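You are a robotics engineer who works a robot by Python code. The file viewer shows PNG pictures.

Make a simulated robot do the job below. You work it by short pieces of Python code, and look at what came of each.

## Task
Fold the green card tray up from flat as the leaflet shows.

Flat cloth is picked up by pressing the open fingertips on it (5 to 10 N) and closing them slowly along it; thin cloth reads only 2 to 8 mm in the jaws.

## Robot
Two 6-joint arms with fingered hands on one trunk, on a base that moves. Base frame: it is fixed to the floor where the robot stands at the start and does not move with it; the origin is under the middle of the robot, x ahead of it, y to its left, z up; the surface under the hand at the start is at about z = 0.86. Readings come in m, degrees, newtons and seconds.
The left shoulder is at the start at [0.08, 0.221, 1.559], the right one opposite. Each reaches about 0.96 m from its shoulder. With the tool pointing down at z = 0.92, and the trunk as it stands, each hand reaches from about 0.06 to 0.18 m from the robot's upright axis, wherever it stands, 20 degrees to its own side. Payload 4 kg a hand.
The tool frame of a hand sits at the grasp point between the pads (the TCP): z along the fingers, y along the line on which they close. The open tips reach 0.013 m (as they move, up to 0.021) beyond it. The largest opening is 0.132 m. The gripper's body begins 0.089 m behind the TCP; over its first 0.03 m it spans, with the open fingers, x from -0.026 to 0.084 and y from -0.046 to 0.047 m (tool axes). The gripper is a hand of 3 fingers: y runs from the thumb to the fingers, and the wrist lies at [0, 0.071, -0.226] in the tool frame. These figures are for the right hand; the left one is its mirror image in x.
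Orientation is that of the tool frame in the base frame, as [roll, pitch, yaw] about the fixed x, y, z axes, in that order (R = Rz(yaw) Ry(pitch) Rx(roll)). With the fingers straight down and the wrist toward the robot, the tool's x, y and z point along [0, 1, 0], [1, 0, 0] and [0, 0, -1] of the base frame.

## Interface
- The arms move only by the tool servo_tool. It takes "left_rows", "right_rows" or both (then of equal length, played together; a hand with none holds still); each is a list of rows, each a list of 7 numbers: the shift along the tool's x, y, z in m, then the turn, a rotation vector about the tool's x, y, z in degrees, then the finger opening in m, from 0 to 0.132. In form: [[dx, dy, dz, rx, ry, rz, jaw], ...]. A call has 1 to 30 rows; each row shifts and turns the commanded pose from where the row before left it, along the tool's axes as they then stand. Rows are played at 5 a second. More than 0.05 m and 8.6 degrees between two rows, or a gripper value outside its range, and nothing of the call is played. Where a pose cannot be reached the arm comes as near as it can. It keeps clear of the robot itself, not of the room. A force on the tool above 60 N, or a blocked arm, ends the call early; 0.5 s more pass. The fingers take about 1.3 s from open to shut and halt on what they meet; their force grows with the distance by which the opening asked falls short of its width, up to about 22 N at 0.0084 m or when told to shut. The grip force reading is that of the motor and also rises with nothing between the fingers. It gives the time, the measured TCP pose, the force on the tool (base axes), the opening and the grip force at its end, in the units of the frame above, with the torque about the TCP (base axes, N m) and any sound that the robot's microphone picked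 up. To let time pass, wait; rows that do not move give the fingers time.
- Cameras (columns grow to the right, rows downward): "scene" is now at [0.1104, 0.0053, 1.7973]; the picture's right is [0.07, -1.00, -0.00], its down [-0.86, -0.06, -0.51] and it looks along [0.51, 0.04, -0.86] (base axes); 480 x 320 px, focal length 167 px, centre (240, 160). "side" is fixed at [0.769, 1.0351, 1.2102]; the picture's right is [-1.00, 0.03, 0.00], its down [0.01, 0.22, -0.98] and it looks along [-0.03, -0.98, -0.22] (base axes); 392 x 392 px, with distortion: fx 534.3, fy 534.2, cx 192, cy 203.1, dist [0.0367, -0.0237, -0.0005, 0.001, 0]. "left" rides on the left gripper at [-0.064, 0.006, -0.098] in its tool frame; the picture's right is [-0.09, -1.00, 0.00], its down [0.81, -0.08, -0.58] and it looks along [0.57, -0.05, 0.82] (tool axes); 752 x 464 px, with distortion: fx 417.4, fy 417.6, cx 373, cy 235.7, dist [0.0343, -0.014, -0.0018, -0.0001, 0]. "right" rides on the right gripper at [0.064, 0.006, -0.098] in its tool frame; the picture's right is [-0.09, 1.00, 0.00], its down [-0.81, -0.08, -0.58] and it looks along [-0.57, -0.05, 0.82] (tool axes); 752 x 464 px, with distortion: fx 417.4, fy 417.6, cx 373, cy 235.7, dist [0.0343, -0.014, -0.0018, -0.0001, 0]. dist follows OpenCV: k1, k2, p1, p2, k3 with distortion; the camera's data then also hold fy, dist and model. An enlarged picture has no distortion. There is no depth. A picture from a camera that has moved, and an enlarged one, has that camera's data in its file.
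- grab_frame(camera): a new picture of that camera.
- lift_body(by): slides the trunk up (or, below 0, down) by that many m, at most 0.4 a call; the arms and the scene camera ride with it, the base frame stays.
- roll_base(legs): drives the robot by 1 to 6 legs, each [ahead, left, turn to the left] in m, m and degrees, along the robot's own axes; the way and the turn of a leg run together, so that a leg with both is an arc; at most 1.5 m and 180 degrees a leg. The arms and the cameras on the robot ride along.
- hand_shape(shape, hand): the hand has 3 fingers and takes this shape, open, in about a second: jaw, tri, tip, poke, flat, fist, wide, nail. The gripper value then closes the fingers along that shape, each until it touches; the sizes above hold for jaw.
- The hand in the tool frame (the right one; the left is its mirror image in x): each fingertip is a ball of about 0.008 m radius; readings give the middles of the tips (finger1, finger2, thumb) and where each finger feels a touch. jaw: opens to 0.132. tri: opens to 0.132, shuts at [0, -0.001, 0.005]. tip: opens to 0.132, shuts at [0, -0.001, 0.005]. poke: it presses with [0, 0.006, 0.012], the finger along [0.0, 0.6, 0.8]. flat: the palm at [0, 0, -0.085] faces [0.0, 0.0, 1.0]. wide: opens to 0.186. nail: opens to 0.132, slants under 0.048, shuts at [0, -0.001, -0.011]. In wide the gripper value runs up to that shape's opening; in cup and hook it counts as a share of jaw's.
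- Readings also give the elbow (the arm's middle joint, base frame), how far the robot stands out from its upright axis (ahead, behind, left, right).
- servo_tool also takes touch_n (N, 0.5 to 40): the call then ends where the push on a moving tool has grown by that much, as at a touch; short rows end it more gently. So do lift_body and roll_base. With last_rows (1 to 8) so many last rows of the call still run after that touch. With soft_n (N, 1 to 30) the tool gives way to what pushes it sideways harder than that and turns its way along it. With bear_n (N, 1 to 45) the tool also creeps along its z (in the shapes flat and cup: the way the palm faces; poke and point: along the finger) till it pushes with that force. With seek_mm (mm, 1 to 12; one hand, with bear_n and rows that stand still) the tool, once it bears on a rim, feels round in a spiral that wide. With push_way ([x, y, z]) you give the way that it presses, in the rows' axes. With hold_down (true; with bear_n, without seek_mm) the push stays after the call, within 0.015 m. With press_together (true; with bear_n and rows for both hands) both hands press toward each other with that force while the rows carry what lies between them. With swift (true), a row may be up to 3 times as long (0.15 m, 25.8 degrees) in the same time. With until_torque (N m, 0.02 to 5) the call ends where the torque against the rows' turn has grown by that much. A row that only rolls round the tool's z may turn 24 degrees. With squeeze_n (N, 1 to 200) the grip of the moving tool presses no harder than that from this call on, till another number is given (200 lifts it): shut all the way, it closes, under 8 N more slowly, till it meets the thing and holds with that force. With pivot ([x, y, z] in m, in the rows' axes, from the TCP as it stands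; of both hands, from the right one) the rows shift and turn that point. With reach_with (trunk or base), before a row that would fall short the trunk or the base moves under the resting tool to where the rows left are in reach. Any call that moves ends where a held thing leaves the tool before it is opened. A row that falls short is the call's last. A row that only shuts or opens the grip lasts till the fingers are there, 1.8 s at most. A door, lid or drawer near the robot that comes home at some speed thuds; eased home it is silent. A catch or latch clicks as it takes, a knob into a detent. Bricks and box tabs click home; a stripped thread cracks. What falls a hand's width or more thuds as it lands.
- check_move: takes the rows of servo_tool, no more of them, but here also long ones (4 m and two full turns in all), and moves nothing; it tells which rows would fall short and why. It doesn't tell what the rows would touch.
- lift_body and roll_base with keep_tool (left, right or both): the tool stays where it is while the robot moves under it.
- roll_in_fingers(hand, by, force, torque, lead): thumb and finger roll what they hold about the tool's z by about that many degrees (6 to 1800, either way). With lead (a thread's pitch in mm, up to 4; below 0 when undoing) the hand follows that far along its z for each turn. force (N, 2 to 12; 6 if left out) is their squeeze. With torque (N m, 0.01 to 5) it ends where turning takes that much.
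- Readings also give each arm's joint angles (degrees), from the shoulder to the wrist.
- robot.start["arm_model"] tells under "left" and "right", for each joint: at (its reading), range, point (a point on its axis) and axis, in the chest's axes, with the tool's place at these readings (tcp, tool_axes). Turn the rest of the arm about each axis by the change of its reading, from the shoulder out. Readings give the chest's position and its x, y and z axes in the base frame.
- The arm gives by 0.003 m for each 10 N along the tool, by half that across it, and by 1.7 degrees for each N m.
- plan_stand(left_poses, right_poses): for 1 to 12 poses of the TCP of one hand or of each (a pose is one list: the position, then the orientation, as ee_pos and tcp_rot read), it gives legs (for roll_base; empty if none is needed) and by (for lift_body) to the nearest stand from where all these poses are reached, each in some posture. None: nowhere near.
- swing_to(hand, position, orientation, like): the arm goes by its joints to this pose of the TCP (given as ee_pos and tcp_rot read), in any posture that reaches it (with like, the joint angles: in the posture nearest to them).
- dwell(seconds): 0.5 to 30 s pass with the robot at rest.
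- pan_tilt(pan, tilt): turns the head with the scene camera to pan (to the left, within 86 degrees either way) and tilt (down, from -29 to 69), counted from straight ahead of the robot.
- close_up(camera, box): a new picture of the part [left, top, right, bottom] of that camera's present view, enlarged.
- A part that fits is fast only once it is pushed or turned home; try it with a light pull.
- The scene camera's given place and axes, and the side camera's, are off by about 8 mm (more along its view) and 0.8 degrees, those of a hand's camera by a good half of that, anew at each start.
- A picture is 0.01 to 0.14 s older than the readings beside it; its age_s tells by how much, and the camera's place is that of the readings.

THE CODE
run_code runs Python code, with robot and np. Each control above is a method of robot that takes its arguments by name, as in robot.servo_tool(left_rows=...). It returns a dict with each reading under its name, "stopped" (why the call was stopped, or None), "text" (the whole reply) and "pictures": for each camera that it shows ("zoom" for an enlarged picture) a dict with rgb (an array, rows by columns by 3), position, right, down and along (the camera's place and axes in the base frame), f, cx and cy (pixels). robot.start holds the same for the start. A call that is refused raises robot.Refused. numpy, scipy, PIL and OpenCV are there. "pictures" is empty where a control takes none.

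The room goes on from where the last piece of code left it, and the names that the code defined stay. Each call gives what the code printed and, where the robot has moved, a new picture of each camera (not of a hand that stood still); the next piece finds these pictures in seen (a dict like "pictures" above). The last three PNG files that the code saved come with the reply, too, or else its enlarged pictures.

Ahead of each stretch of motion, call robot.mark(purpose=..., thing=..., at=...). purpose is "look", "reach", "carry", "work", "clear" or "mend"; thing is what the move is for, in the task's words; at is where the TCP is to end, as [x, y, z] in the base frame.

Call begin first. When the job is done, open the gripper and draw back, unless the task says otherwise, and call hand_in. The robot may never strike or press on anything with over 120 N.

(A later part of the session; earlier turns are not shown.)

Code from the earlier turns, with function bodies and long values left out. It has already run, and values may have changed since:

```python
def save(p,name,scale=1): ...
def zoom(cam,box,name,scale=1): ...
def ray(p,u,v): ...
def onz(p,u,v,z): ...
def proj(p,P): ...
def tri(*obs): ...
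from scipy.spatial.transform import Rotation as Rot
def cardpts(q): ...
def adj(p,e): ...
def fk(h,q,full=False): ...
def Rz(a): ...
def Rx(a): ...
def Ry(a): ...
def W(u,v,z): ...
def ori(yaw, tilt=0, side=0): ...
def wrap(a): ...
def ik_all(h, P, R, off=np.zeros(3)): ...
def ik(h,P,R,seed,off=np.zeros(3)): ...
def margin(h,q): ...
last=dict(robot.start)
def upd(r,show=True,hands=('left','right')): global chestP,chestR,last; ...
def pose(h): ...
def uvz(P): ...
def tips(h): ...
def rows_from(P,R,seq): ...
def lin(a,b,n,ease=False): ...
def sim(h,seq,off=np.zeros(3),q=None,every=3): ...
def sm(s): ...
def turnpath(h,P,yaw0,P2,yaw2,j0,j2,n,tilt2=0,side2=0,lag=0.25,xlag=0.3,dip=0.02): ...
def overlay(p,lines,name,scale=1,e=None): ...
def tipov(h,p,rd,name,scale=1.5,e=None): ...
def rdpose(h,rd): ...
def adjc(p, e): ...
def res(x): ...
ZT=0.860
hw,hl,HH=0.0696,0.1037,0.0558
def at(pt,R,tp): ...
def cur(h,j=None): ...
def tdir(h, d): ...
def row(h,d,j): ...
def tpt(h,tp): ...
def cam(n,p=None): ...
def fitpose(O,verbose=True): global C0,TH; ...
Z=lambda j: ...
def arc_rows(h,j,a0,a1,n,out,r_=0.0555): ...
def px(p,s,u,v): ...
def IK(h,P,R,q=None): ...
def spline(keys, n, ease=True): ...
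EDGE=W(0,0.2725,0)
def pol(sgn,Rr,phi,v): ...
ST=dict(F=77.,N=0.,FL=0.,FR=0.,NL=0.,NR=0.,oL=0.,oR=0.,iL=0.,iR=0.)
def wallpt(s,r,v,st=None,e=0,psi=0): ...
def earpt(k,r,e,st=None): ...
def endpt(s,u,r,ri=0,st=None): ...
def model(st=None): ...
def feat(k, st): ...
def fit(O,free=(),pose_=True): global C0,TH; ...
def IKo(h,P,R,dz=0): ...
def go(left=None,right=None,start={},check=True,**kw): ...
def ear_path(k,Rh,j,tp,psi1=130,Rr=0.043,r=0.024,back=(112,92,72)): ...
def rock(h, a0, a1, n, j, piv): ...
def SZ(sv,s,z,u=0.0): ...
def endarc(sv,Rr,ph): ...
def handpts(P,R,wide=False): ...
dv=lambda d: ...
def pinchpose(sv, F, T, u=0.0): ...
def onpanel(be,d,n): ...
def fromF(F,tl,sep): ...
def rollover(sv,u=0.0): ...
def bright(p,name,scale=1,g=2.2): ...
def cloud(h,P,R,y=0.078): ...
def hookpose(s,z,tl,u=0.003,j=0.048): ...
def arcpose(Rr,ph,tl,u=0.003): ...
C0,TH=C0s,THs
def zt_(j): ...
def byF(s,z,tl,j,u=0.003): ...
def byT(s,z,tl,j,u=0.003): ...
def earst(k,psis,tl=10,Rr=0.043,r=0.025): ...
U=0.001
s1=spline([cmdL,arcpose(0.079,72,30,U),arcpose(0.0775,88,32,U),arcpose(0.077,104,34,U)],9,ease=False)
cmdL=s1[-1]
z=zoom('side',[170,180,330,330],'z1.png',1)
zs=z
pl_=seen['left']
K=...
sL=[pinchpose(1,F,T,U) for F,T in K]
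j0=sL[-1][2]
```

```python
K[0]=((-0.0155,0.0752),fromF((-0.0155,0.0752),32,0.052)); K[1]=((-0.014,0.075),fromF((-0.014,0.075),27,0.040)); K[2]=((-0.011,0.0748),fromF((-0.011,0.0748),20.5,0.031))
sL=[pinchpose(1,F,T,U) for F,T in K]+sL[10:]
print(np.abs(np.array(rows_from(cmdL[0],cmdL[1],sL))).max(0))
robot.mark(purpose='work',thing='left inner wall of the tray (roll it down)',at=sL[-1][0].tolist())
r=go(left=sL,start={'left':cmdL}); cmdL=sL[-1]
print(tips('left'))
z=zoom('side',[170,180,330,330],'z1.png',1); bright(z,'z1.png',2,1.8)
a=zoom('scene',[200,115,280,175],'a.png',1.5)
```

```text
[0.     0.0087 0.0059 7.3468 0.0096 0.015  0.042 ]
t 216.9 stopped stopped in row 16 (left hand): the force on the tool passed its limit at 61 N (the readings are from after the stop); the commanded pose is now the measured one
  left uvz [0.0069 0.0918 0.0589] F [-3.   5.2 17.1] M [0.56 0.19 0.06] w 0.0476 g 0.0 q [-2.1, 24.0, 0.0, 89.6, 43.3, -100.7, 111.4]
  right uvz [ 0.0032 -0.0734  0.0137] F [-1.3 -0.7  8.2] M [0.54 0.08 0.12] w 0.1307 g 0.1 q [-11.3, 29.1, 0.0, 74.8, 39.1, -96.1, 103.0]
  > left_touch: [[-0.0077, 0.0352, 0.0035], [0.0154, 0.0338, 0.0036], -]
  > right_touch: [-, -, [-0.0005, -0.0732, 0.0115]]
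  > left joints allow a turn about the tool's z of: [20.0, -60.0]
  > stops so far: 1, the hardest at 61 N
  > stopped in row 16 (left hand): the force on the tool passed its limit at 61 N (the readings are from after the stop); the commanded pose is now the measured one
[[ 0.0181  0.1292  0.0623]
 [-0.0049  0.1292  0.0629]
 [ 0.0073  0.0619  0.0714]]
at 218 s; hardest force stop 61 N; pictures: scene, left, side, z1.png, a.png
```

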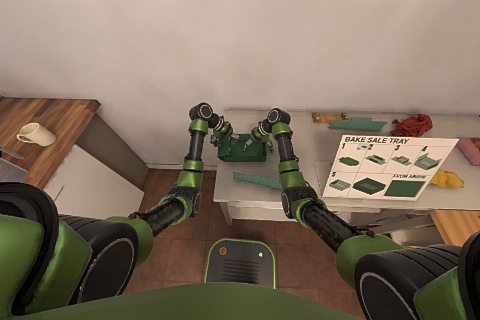

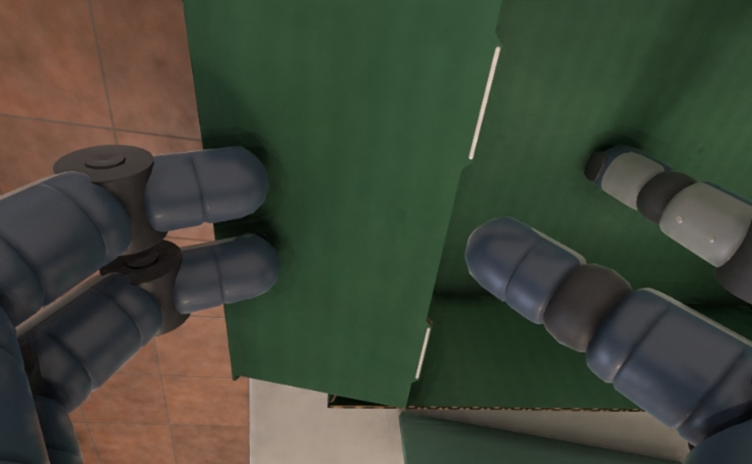

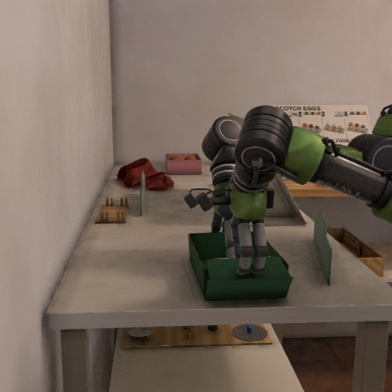

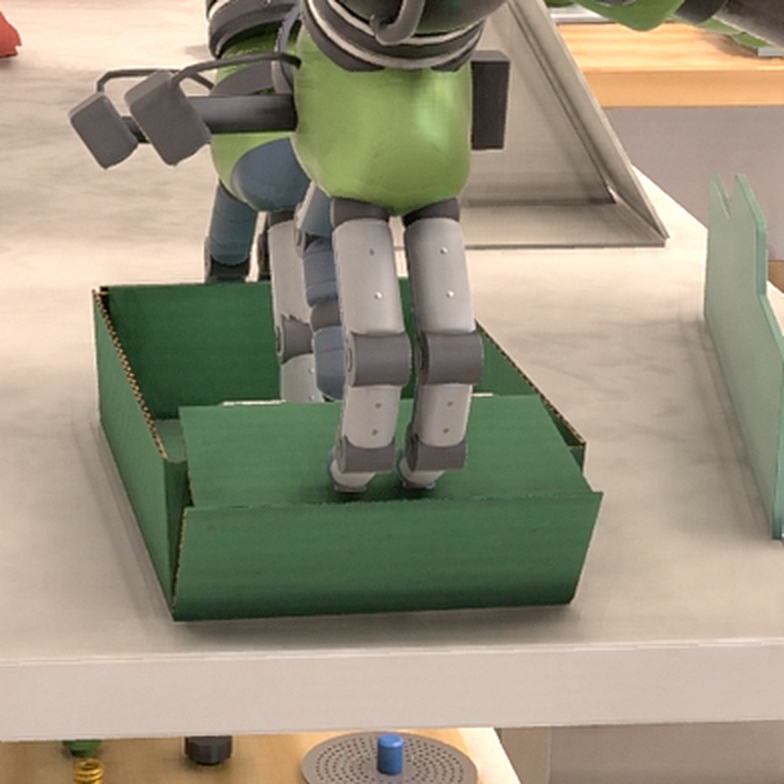

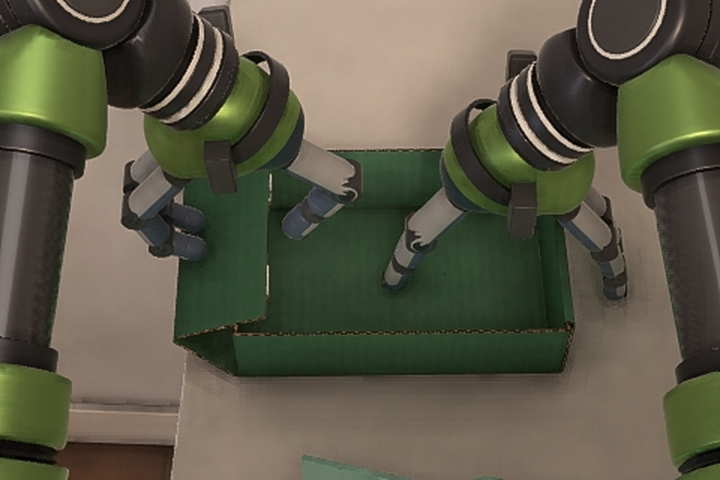

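```python
zs=z; pl_=seen['left']
print(r['text'][:400])
ST.update(oL=55,iL=115)
fit([('left',pl_,1,{'tipNL':(409,405),'ocNL':(233,379),'wallNL':(329,406)}),
     ('side',zs,2,{'wallFL':(165,459),'baseFL':(174,617),'tipNL':(536,394),'tipFL':(180,407),'ocFL':(185,508),'ocNL':(601,492),'wallFR':(94,291),'baseNL':(572,601),'wallNL':(584,444)}),
     ('scene',a,1.5,{'ocNL':(174,341),'tipNL':(266,318),'wallNL':(235,331),'baseNL':(238,376),'baseNR':(562,373),'wallNR':(570,330)})],free=('F','N','oL','iL'))
print(feat('tipFL',ST)-[0,hl,0],feat('crFL',ST)-[0,hl,0],tips('left'),tips('right'),uvz(EDGE))
overlay(cam('left',pl_),model(),'o1.png',1.5)
pr_=robot.grab_frame(camera='right')['pictures']['right']; bright(pr_,'b_r.png',1.3,2.6)
z2=zoom('side',[195,255,255,315],'z2.png',1); bright(z2,'z2.png',2,2.6)
```

```text
time_s: 216.9
left_ee_pos: [0.6693, 0.1918, 0.9189]
left_tcp_rot: [-176.9, 1.2, -173.7]
left_contact_force: [-3.0, 5.2, 17.1]
left_moment: [0.56, 0.19, 0.06]
left_width: 0.0476
left_finger_force: 0.0
left_shape: nail
left_fingertips: [[-0.0116, 0.0371, -0.0052], [0.0114, 0.0373, -0.0063], [-0.0003, -0.0305, -0.0109]]
left_touch: [[-0.0077, 0.0352, 0.0035], [0.0154, 0.0338, 0.0036], -]
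left_joint a
[0.6742 0.0985 0.    ] 5.86 {'F': np.float64(88.5), 'N': np.float64(88.3), 'oL': np.float64(56.3), 'iL': np.float64(109.3)} res mm [-4.1  2.8 -0.7  1.5 -0.8 -1.7  0.5  0.5 -1.6 -1.   2.2  1.5 -1.4  1.6  1.3  1.   0.3  0.7 -0.5  0.2 -1.2 -1.8 -1.4  0.2  3.9 -3.   2.9 -0.8 -0.8  2.2  1.7
  0.7 -1.9  0.3  0.3  0.5]
[ 0.0644 -0.0231  0.066 ] [0.0644 0.0336 0.0514] [[ 0.0159  0.1308  0.0623]
 [-0.0071  0.1309  0.0629]
 [ 0.005   0.0635  0.0714]] [[ 0.0122 -0.1463  0.0097]
 [-0.013  -0.1452  0.0097]
 [ 0.0013  0.002   0.009 ]] [-0.0009  0.1375  0.    ]
at 218 s; pictures: o1.png, b_r.png, z2.png
```

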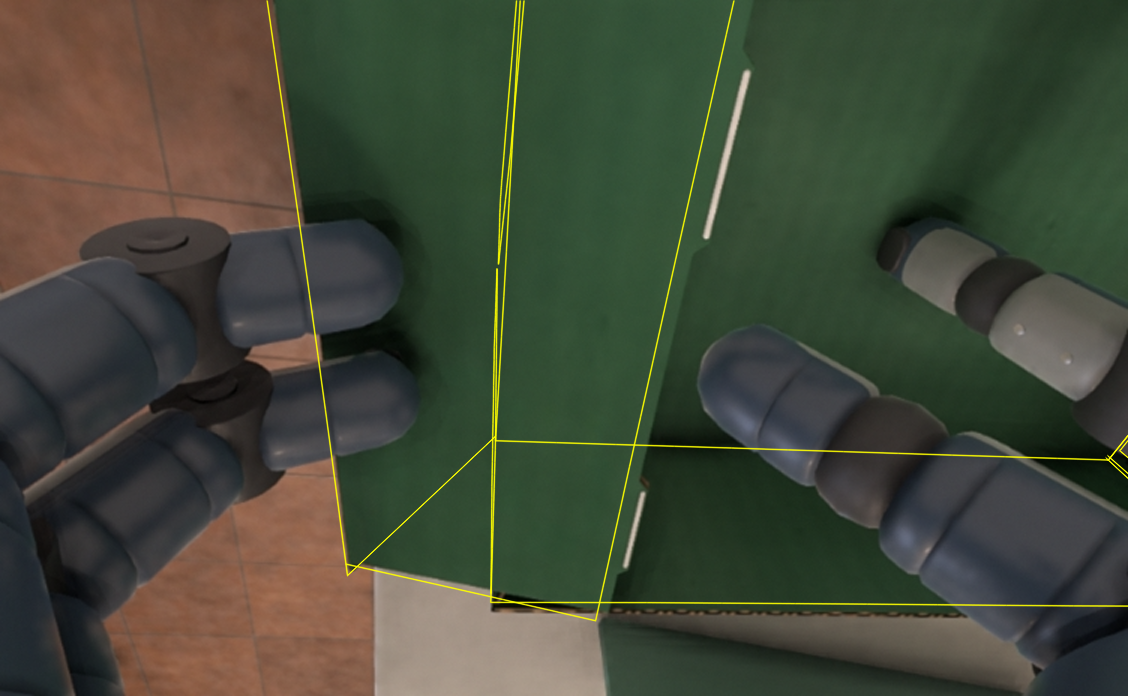

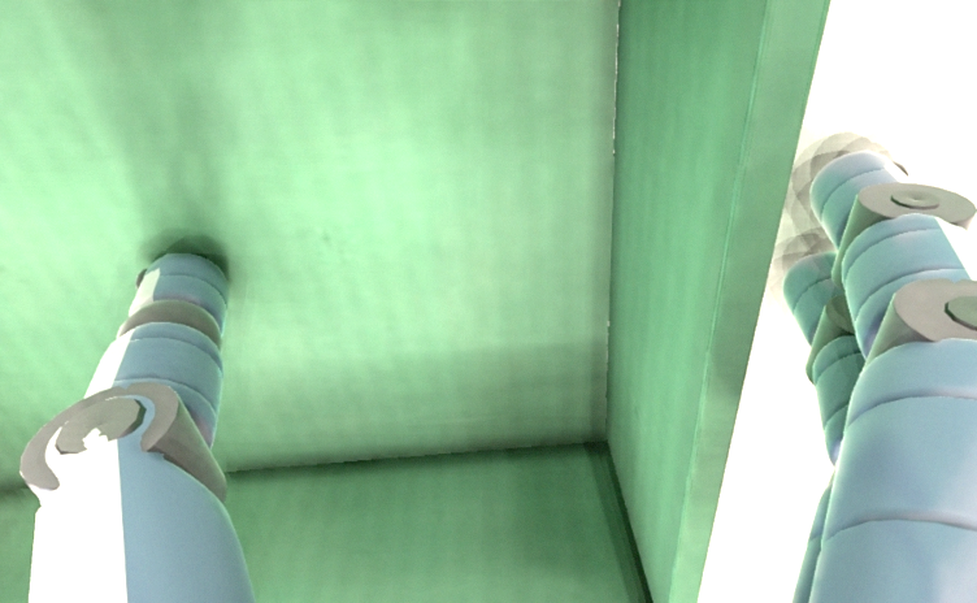

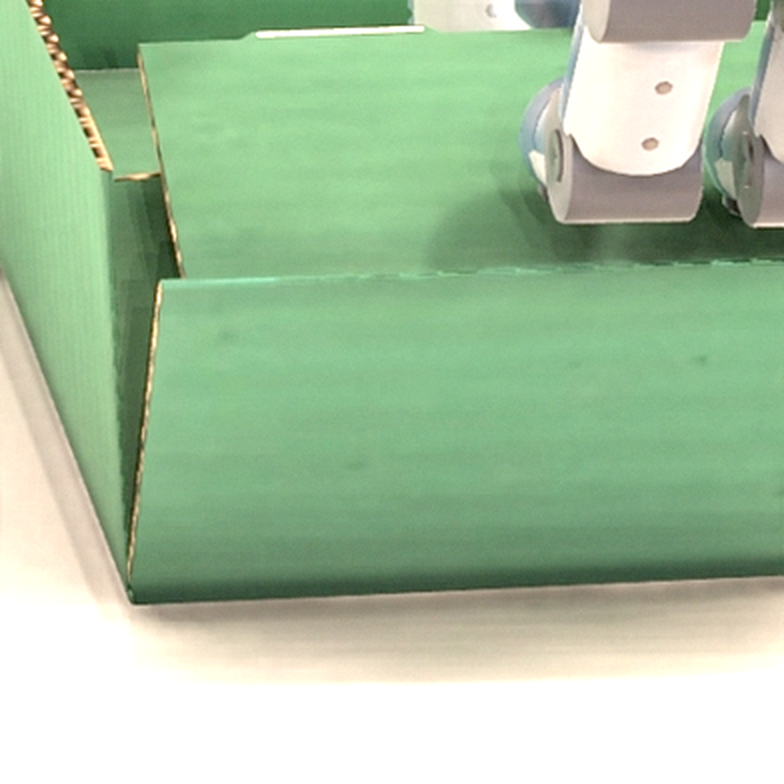

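```python
P,R=pose('left'); Fv=np.array(last['left_contact_force']); Mv=np.array(last['left_moment'])
Pc=P-np.array([0.00015,0.00015,0.0003])*Fv; Rc=Rot.from_rotvec(-np.radians(1.7*Mv)).as_matrix()@R
U=0.002
K=[((0.023,0.057),fromF((0.023,0.057),10,0.060)),((0.024,0.0595),fromF((0.024,0.0595),17,0.052)),((0.025,0.0615),fromF((0.025,0.0615),24,0.041)),((0.025,0.0622),fromF((0.025,0.0622),28,0.030))]
sL=[pinchpose(1,F,T,U) for F,T in K]
print(np.array(rows_from(Pc,Rc,sL)).round(4))
robot.mark(purpose='mend',thing='left inner wall of the tray (thumb onto it)',at=sL[-1][0].tolist())
r=go(left=sL,start={'left':(Pc,Rc)}); cmdL=sL[-1]
print(tips('left')-[0,hl,0],K[-1])
z=zoom('side',[170,180,330,330],'z1.png',1); bright(z,'z1.png',2,1.8)
a=zoom('scene',[200,115,280,175],'a.png',1.5)
```

```text
[[ 0.0031  0.003   0.0026  5.2539  1.4497  0.1888  0.044 ]
 [ 0.      0.0034 -0.0055  6.8972 -0.      0.      0.036 ]
 [ 0.      0.0047 -0.005   6.7931 -0.     -0.      0.025 ]
 [-0.      0.0046 -0.0019  3.6413  0.      0.      0.014 ]]
t 219.5 stopped None
  left uvz [0.0016 0.1116 0.0572] F [-0.4  1.2  1.9] M [ 0.01  0.   -0.01] w 0.0231 g 12.0 q [9.0, 21.7, 0.0, 84.1, 68.2, -99.0, 103.8]
  right uvz [ 0.0035 -0.0707  0.0147] F [ 0.8 -1.1  4.8] M [ 0.34  0.02 -0.01] w 0.1309 g 0.0 q [-11.5, 29.0, 0.0, 75.2, 38.7, -96.3, 103.1]
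  > left_touch: [[-0.0119, 0.0178, -0.0044], [0.0111, 0.0176, -0.0048], -]
  > right_touch: [-, -, [-0.0002, -0.0753, 0.0104]]
  > left joints allow a turn about the tool's z of: [20.0, -70.0]
  > stops so far: 1, the hardest at 61 N
[[ 0.0127  0.0282  0.0612]
 [-0.0103  0.0279  0.0619]
 [ 0.0022 -0.0012  0.078 ]] ((0.025, 0.0622), array([-0.0015,  0.0763]))
at 221 s; pictures: scene, left, side, z1.png, a.png
```

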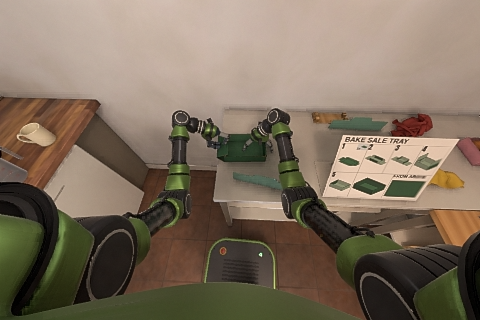

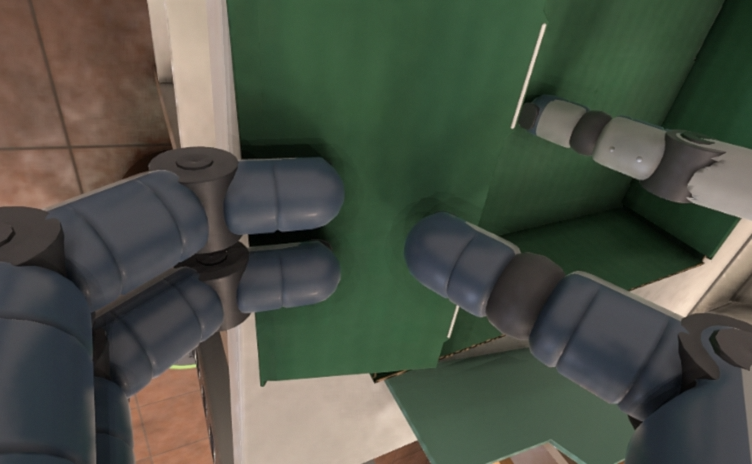

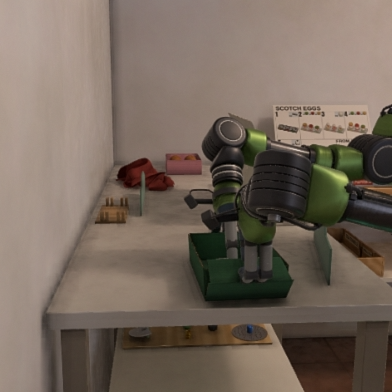

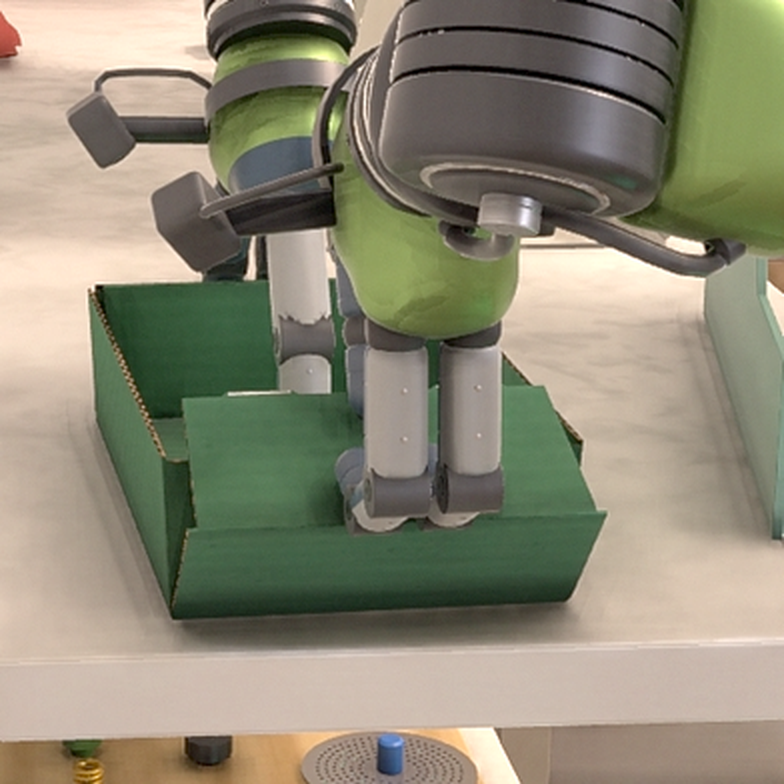

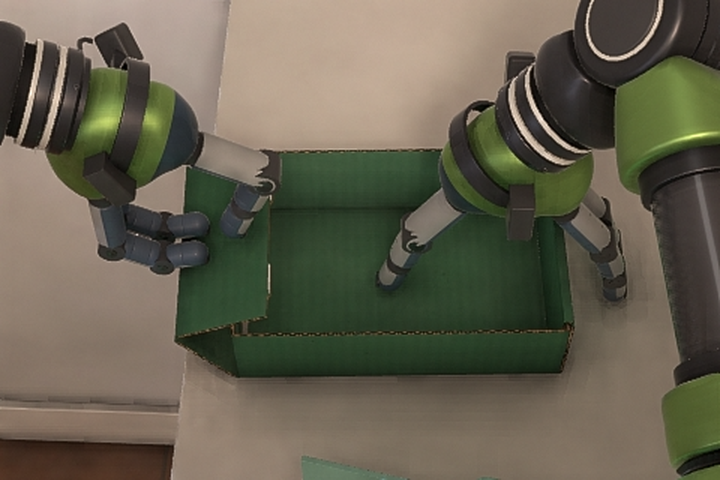

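```python
zs=z; pl_=seen['left']
ST.update(oL=50,iL=110)
fit([('left',pl_,1,{'tipNL':(437,367),'ocNL':(262,386),'wallNL':(374,381),'wallNR':(703,261)}),
     ('side',zs,2,{'wallFL':(162,457),'baseFL':(172,616),'tipNL':(544,386),'tipFL':(183,398),'ocFL':(187,530),'ocNL':(606,512),'wallFR':(91,289),'baseNL':(568,599),'wallNL':(582,442)})],free=('F','N','oL','iL'))
print(feat('tipFL',ST)-[0,hl,0],feat('crFL',ST)-[0,hl,0],tips('left')-[0,hl,0],tips('right'),uvz(EDGE))
overlay(cam('left',pl_),model(),'o1.png',1.5)
overlay(cam('side',zs),model(),'o2.png',2)
pr_=robot.grab_frame(camera='right')['pictures']['right']
overlay(cam('right',pr_),model(),'o3.png',1.5)
```

```text
[0.6758 0.096  0.    ] 6.47 {'F': np.float64(89.1), 'N': np.float64(87.2), 'oL': np.float64(50.1), 'iL': np.float64(107.3)} res mm [-1.4  4.5  1.7  0.4  1.  -1.3 -3.7 -0.7  1.5  0.5 -1.4 -1.4  0.4  1.9 -1.9  2.7  1.3 -1.2 -0.8 -1.5 -1.4  0.6 -1.1 -2.4 -0.9 -0.2]
[ 0.0644 -0.0152  0.07  ] [0.0644 0.0389 0.0475] [[ 0.0128  0.0307  0.0612]
 [-0.0102  0.0307  0.0619]
 [ 0.0019  0.0015  0.078 ]] [[ 0.0124 -0.1427  0.0111]
 [-0.0128 -0.1413  0.0111]
 [ 0.0016  0.0076  0.0083]] [-0.0008  0.1402  0.    ]
at 221 s; pictures: o1.png, o2.png, o3.png
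```

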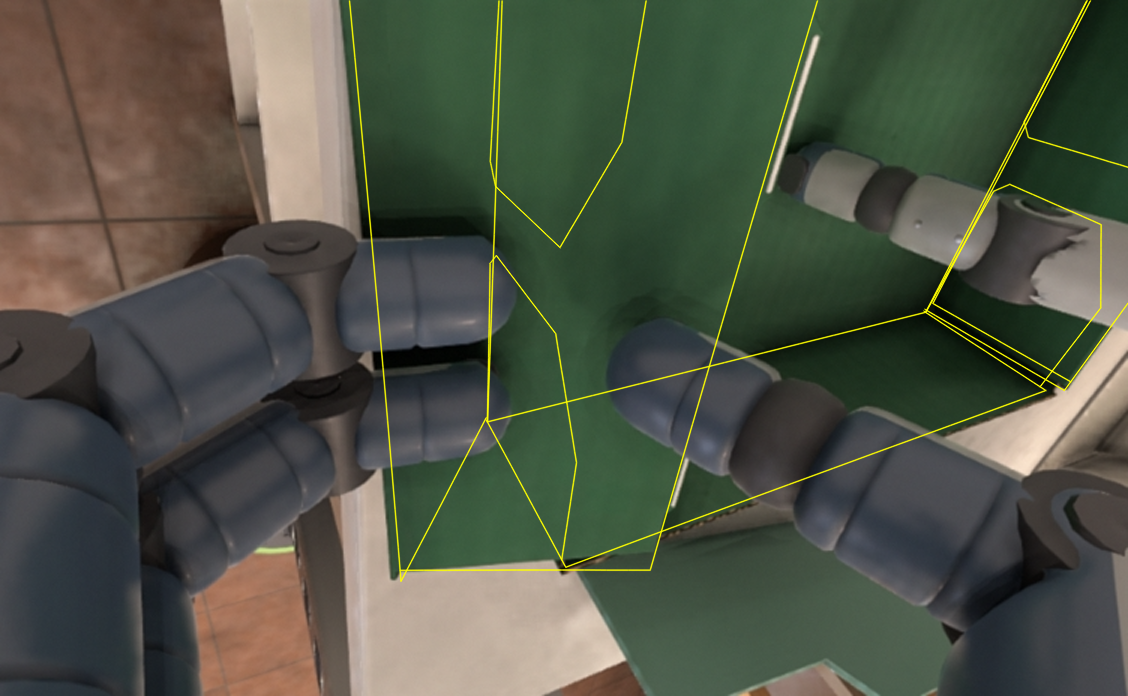

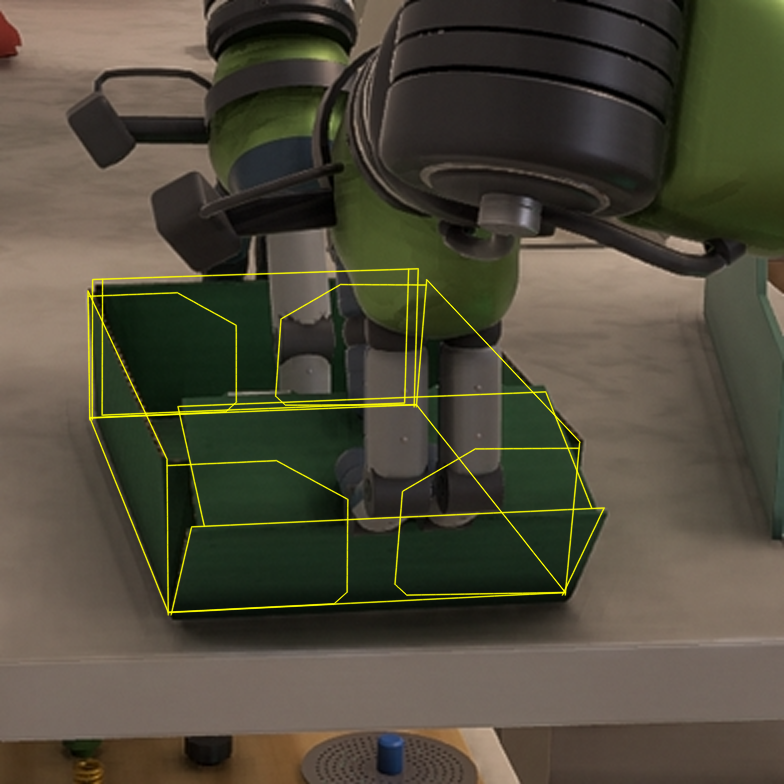

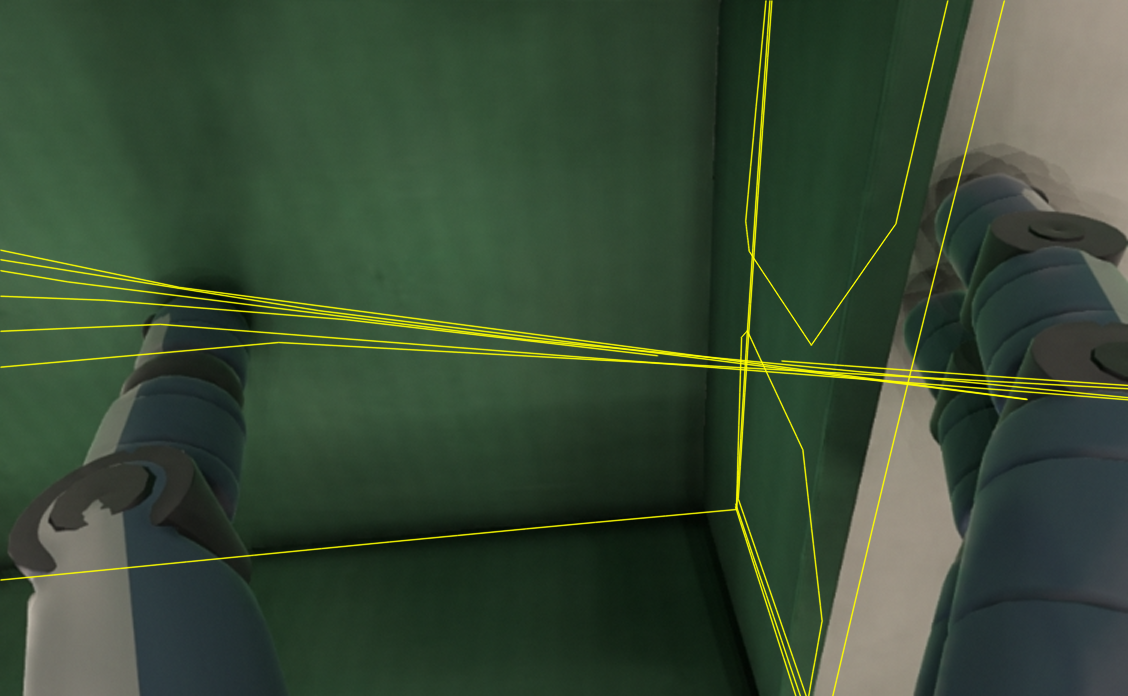

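```python
pc=cam('right',pr_)
E=np.array([uvz(onz(*px(pc,1.5,*p),ZT+0.002)) for p in ((719,0),(712,250),(703,513))]); print(E)
dv=E[:,1].mean()+0.1003; print(dv)
C0=C0+Rz(np.degrees(TH))@np.array([0,dv,0]); TH=np.radians(6.2); print(C0)
print(tips('left')-[0,hl,0])
for n,(a_,b_) in {'tipN':((544,386),(437,367)),'ocN':((606,512),(262,386)),'wallN':((582,442),(374,381))}.items():
    X,e=tri(px(cam('side',zs),2,*a_),px(cam('left',pl_),1,*b_)); print(n,uvz(X)-[0,hl,0],np.round(e,4))
```

```text
[[ 0.0501 -0.0957  0.002 ]
 [ 0.0068 -0.0957  0.002 ]
 [-0.07   -0.095   0.002 ]]
0.004827501542232396
[0.6753 0.1008 0.    ]
[[ 0.0122  0.026   0.0612]
 [-0.0108  0.0258  0.0619]
 [ 0.0014 -0.0033  0.078 ]]
tipN [-0.0648 -0.0246  0.0685] [0.0022 0.0022]
ocN [-0.0696  0.0351  0.0463] [0.0001 0.0001]
wallN [-0.0734 -0.0038  0.0571] [0.0002 0.0002]
at 221 s; pictures: none, as the robot has not moved
```

```python
C0=C0+Rz(np.degrees(TH))@np.array([0,-0.0025,0])
robot.mark(purpose='work',thing='tray floor (hold it down)',at=list(last['right_ee_pos']))
r=upd(robot.servo_tool(right_rows=[Z(0.132)]*3,bear_n=13,hold_down=True))
U=0.001
K=[((0.0295,0.0625),(-0.001,0.074)),((0.032,0.0635),(-0.001,0.0708)),((0.038,0.0635),(-0.001,0.069)),((0.046,0.061),(-0.001,0.0685)),((0.052,0.055),(-0.001,0.0685)),((0.054,0.048),(-0.0003,0.0685)),((0.0525,0.0425),(0.0,0.0685)),((0.049,0.0375),(0.0,0.0685))]
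sL=[pinchpose(1,F,T,U) for F,T in K]
print(np.array(rows_from(*pose('left'),sL)).round(4))
robot.mark(purpose='mend',thing='left end wall of the tray (thumb on the inner wall, fingers outside)',at=sL[-1][0].tolist())
r=go(left=sL,touch_n=8); cmdL=sL[-1]
print(tips('left')-[0,hl,0],K[-1])
z=zoom('side',[170,180,330,330],'z1.png',1); bright(z,'z1.png',2,1.8)
a=zoom('scene',[200,115,280,175],'a.png',1.5)
```

```text
t 221.4 stopped stopped in row 1 (left hand): the held thing left the tool; the commanded pose is now the measured one
  left uvz [0.0019 0.113  0.0577] F [-0.2  1.5  2.3] M [0.05 0.04 0.03] w 0.0147 g 0.1 q [9.1, 21.7, 0.0, 84.3, 68.2, -99.2, 104.0]
  right uvz [ 0.0015 -0.0702  0.0149] F [-0.8 -0.6  2.6] M [0.16 0.   0.05] w 0.1316 g 0.0 q [-11.3, 28.9, 0.0, 75.3, 39.2, -96.3, 103.1]
  > left_touch: [[-0.0117, 0.0184, -0.0011], [0.0109, 0.0175, -0.0022], -]
  > right_touch: [-, -, [0.0009, -0.0751, 0.0117]]
  > right joints allow a turn about the tool's z of: [70.0, -30.0]
  > stops so far: 1, the hardest at 61 N
  > stopped in row 1 (left hand): the held thing left the tool; the commanded pose is now the measured one
[[ 0.0009  0.0011 -0.0003 -7.1709 -0.5917  0.1426  0.0166]
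 [ 0.      0.0032  0.0005 -8.1415  0.     -0.      0.0178]
 [-0.      0.004   0.0004 -4.278  -0.      0.      0.0234]
 [-0.      0.0039  0.0012  1.2149 -0.     -0.      0.0316]
 [ 0.      0.0023  0.0027  5.3332  0.      0.      0.0387]
 [-0.      0.0008  0.0031  6.4351  0.     -0.      0.042 ]
 [ 0.     -0.0008  0.0026  5.6697 -0.      0.      0.0426]
 [-0.     -0.0017  0.0031  5.9661  0.      0.      0.042 ]]
t 223.9 stopped None
  left uvz [0.0004 0.1204 0.0435] F [-1.1 -0.2  4. ] M [-0.09 -0.03 -0.04] w 0.0451 g 0.0 q [11.8, 20.9, 0.0, 80.6, 73.1, -98.6, 99.1]
  right uvz [ 0.0013 -0.0705  0.0151] F [0.  0.1 1.1] M [ 0.14  0.   -0.04] w 0.1311 g 0.0 q [-11.4, 29.0, 0.0, 75.3, 39.0, -96.3, 103.2]
  > left_touch: [-, -, [0.0006, -0.0336, -0.001]]
  > right_touch: [-, -, [-0.0002, -0.0748, 0.0117]]
  > left joints allow a turn about the tool's z of: [20.0, -70.0]
  > stops so far: 1, the hardest at 61 N
[[ 0.0119  0.0466  0.0358]
 [-0.0122  0.0463  0.0364]
 [ 0.0004 -0.0057  0.0698]] ((0.049, 0.0375), (0.0, 0.0685))
at 224 s; pictures: scene, left, side, z1.png, a.png
```

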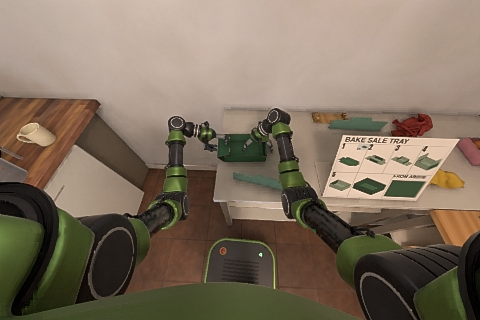

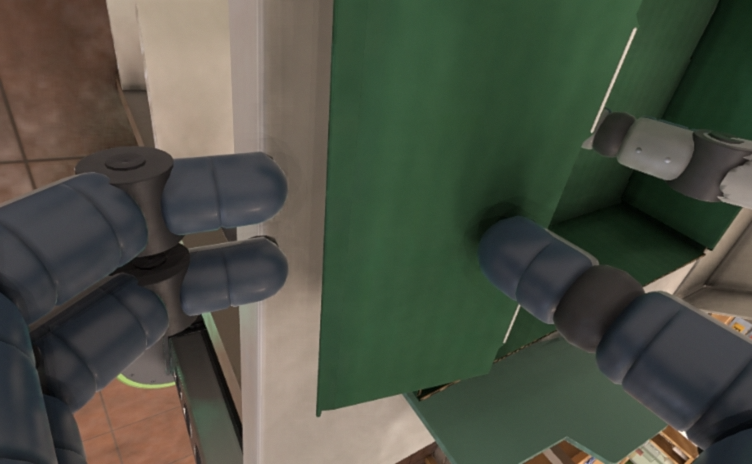

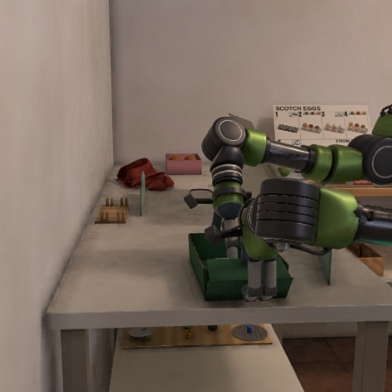

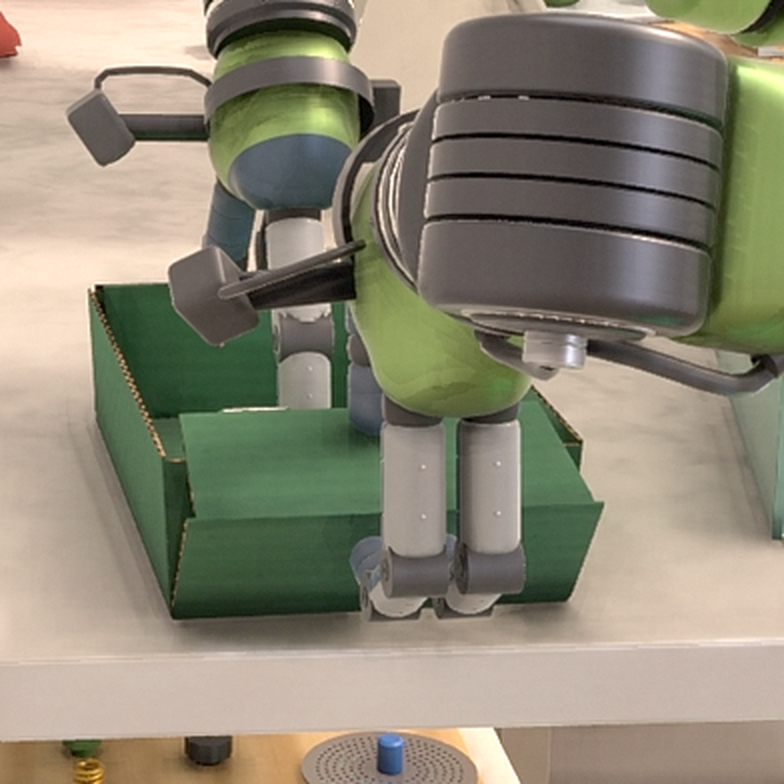

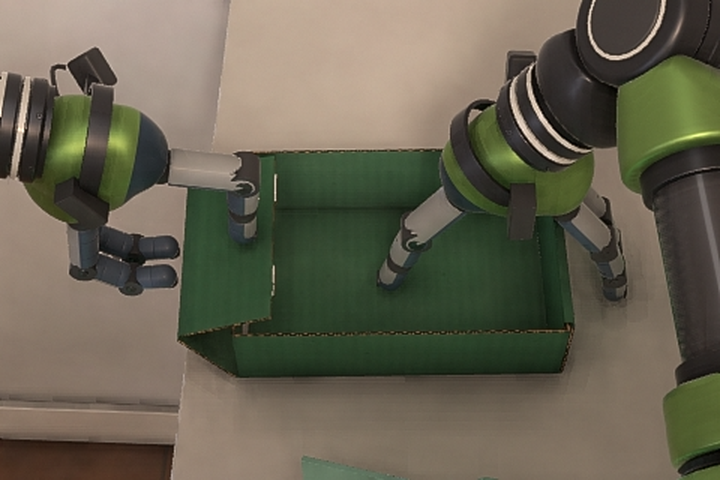

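```python
robot.mark(purpose='work',thing='tray floor (hold it down)',at=list(last['right_ee_pos']))
r=upd(robot.servo_tool(right_rows=[Z(0.132)]*4,bear_n=13,hold_down=True))
assert last['stopped'] is None
K=[((0.040,0.0345),(-0.0065,0.0695)),((0.034,0.037),(-0.014,0.0695)),((0.028,0.0415),(-0.023,0.0697)),((0.022,0.0465),(-0.031,0.070)),((0.0175,0.050),(-0.037,0.070)),((0.0145,0.052),(-0.041,0.0695))]
sL=[pinchpose(1,F,T,U)[:2]+(0.042,) for F,T in K]
print(np.array(rows_from(*pose('left'),sL)).round(4))
robot.mark(purpose='work',thing='left end wall of the tray (fold it up)',at=sL[-1][0].tolist())
r=go(left=sL,touch_n=8); cmdL=sL[-1]
print(tips('left')-[0,hl,0],K[-1])
z=zoom('side',[170,180,330,330],'z1.png',1); bright(z,'z1.png',2,1.8)
a=zoom('scene',[200,115,280,175],'a.png',1.5)
```

```text
t 225.1 stopped None
  left uvz [0.0005 0.1212 0.0451] F [ 0.7 -0.6  4.1] M [-0.09 -0.01  0.04] w 0.0411 g 0.1 q [11.7, 21.0, 0.0, 80.4, 73.1, -98.4, 99.0]
  right uvz [ 0.0024 -0.0729  0.0118] F [-0.2 -2.  10.5] M [0.58 0.06 0.04] w 0.1311 g 0.0 q [-11.0, 28.9, 0.0, 74.6, 39.8, -95.8, 102.3]
  > left_mean force: [0.25, -0.1, 3.62]
  > left_touch: [-, -, [0.0027, -0.0303, -0.0012]]
  > right_mean force: [-0.46, -1.71, 8.12]
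  > right_still pressing with: 13
  > right_touch: [[0.0114, 0.0744, 0.0118], [-0.0114, 0.0741, 0.0117], [0.0001, -0.0752, 0.0096]]
  > right joints allow a turn about the tool's z of: [70.0, -40.0]
  > stops so far: 1, the hardest at 61 N
[[-0.0004 -0.0052  0.0064  4.3797  0.3339  0.1364  0.042 ]
 [ 0.     -0.0056  0.003  -2.8698  0.     -0.      0.042 ]
 [-0.     -0.0065  0.0021 -5.1576  0.      0.      0.042 ]
 [ 0.     -0.0064  0.001  -5.0313  0.      0.      0.042 ]
 [-0.     -0.0047  0.0004 -3.7596  0.     -0.      0.042 ]
 [ 0.     -0.003   0.0004 -2.6492 -0.     -0.      0.042 ]]
t 227.4 stopped None
  left uvz [0.0001 0.086  0.047 ] F [-0.5  1.5  1.4] M [-0.01  0.01  0.01] w 0.0382 g 7.0 q [2.5, 22.0, 0.0, 86.5, 57.1, -97.3, 107.1]
  right uvz [ 0.0028 -0.0718  0.0117] F [-2.3 -2.6 14.4] M [0.75 0.12 0.13] w 0.1322 g 0.0 q [-11.0, 29.1, 0.0, 74.4, 40.0, -95.8, 102.2]
  > left_touch: [[-0.012, 0.0193, -0.0097], [0.0119, 0.0187, -0.0105], [0.0025, -0.0262, -0.002]]
  > right_still pressing with: 13
  > right_touch: [[0.0117, 0.0734, 0.0124], [-0.0119, 0.0732, 0.0124], [0.0007, -0.076, 0.0105]]
  > left joints allow a turn about the tool's z of: [30.0, -60.0]
  > stops so far: 1, the hardest at 61 N
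[[ 0.012   0.0101  0.0518]
 [-0.0114  0.011   0.0505]
 [ 0.     -0.0399  0.0677]] ((0.0145, 0.052), (-0.041, 0.0695))
at 227 s; pictures: scene, left, side, z1.png, a.png
```

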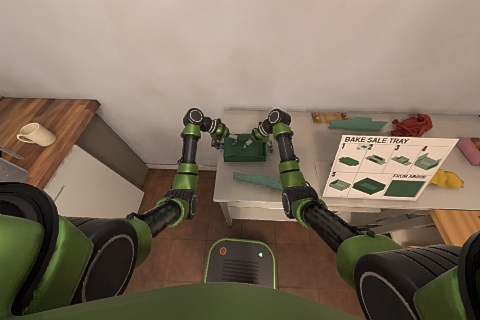

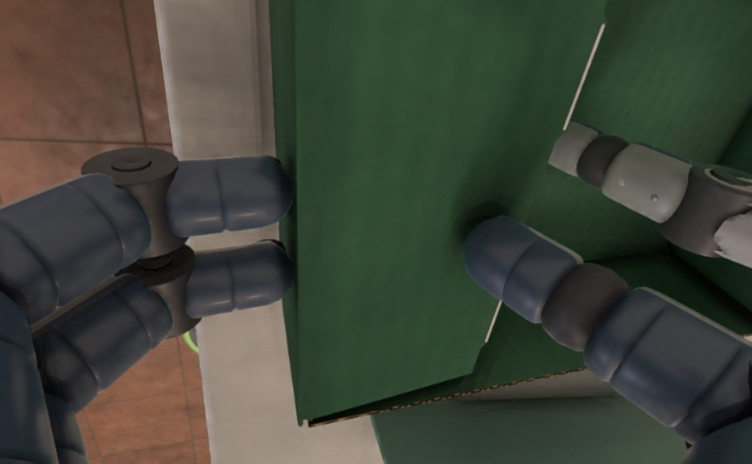

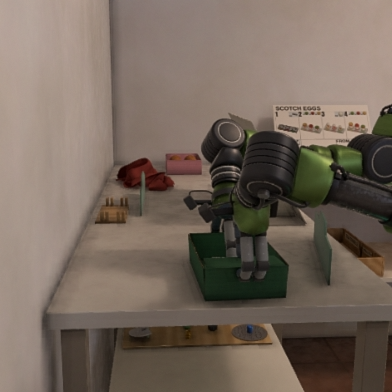

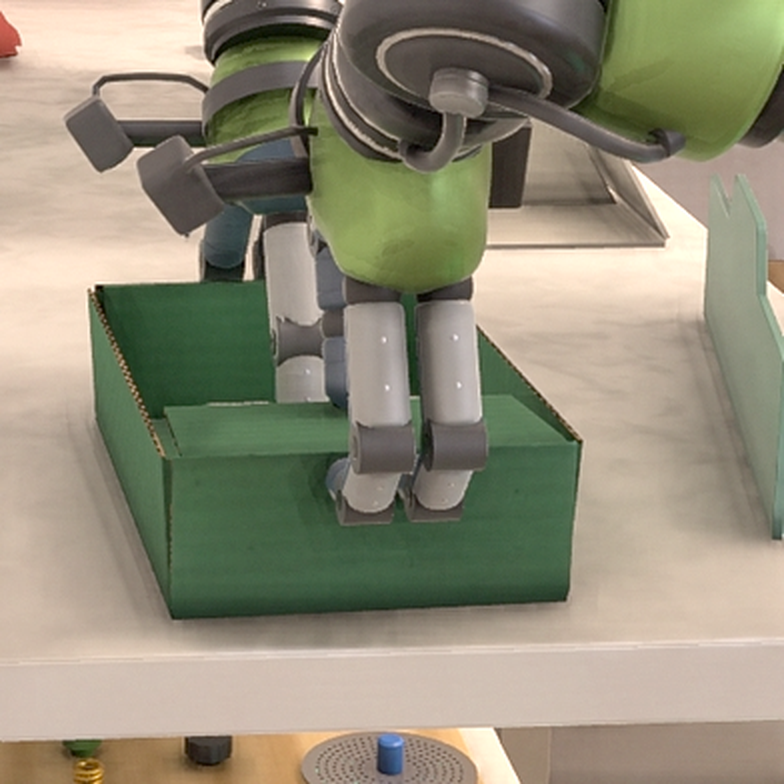

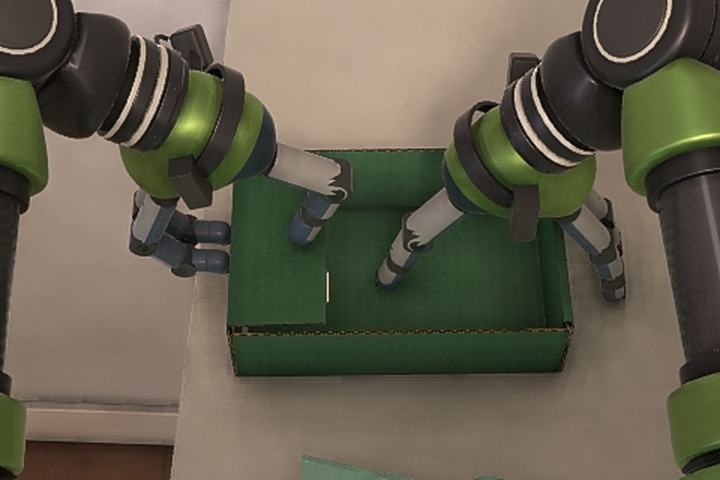

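```python
sL=[]
for zt,tl in [(0.063,16),(0.057,13.5),(0.051,11),(0.045,8),(0.040,6),(0.035,5)]:
    sep=0.057; F=np.array([0.0135,zt-sep*np.sin(np.radians(tl))]); T=fromF(F,tl,sep)
    p=pinchpose(1,F,T,0.0); sL.append((p[0],p[1],0.042))
print(np.array(rows_from(*pose('left'),sL)).round(4))
robot.mark(purpose='work',thing='left inner wall of the tray (roll it down)',at=sL[-1][0].tolist())
r=go(left=sL,touch_n=8); cmdL=sL[-1]
print(tips('left')-[0,hl,0],F,T)
z=zoom('side',[170,180,330,330],'z1.png',1); bright(z,'z1.png',2,1.8)
a=zoom('scene',[200,115,280,175],'a.png',1.5)
```

```text
[[ 0.0002  0.0016  0.0031 -1.4043  0.082  -0.4396  0.042 ]
 [-0.      0.0015  0.0047 -2.5    -0.      0.      0.042 ]
 [-0.      0.0013  0.0047 -2.5     0.     -0.      0.042 ]
 [ 0.      0.0012  0.0045 -3.     -0.      0.      0.042 ]
 [ 0.      0.0008  0.004  -2.     -0.     -0.      0.042 ]
 [-0.      0.0006  0.0045 -1.     -0.     -0.      0.042 ]]
t 229.2 stopped None
  left uvz [0.0002 0.0882 0.0212] F [-0.5  0.8  2.6] M [-0.03 -0.01  0.03] w 0.0372 g 0.8 q [-2.1, 22.6, 0.0, 85.1, 44.1, -97.0, 108.3]
  right uvz [ 0.0029 -0.0718  0.0116] F [-2.4 -0.8 13.3] M [0.74 0.1  0.11] w 0.1311 g 0.1 q [-11.0, 29.1, 0.0, 74.3, 40.0, -95.7, 102.2]
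  > left_touch: [[-0.0113, 0.0178, -0.0101], [0.0121, 0.0181, -0.0095], [-0.0007, -0.0239, -0.0062]]
  > right_still pressing with: 13
  > right_touch: [[0.0114, 0.0742, 0.0118], [-0.0117, 0.0738, 0.0125], [-0.0002, -0.0748, 0.0107]]
  > left joints allow a turn about the tool's z of: [30.0, -60.0]
  > stops so far: 1, the hardest at 61 N
[[ 0.0122  0.0095  0.0304]
 [-0.012   0.0098  0.0306]
 [ 0.0005 -0.0442  0.0355]] [0.0135 0.03  ] [-0.0433  0.035 ]
at 229 s; pictures: scene, left, side, z1.png, a.png
```

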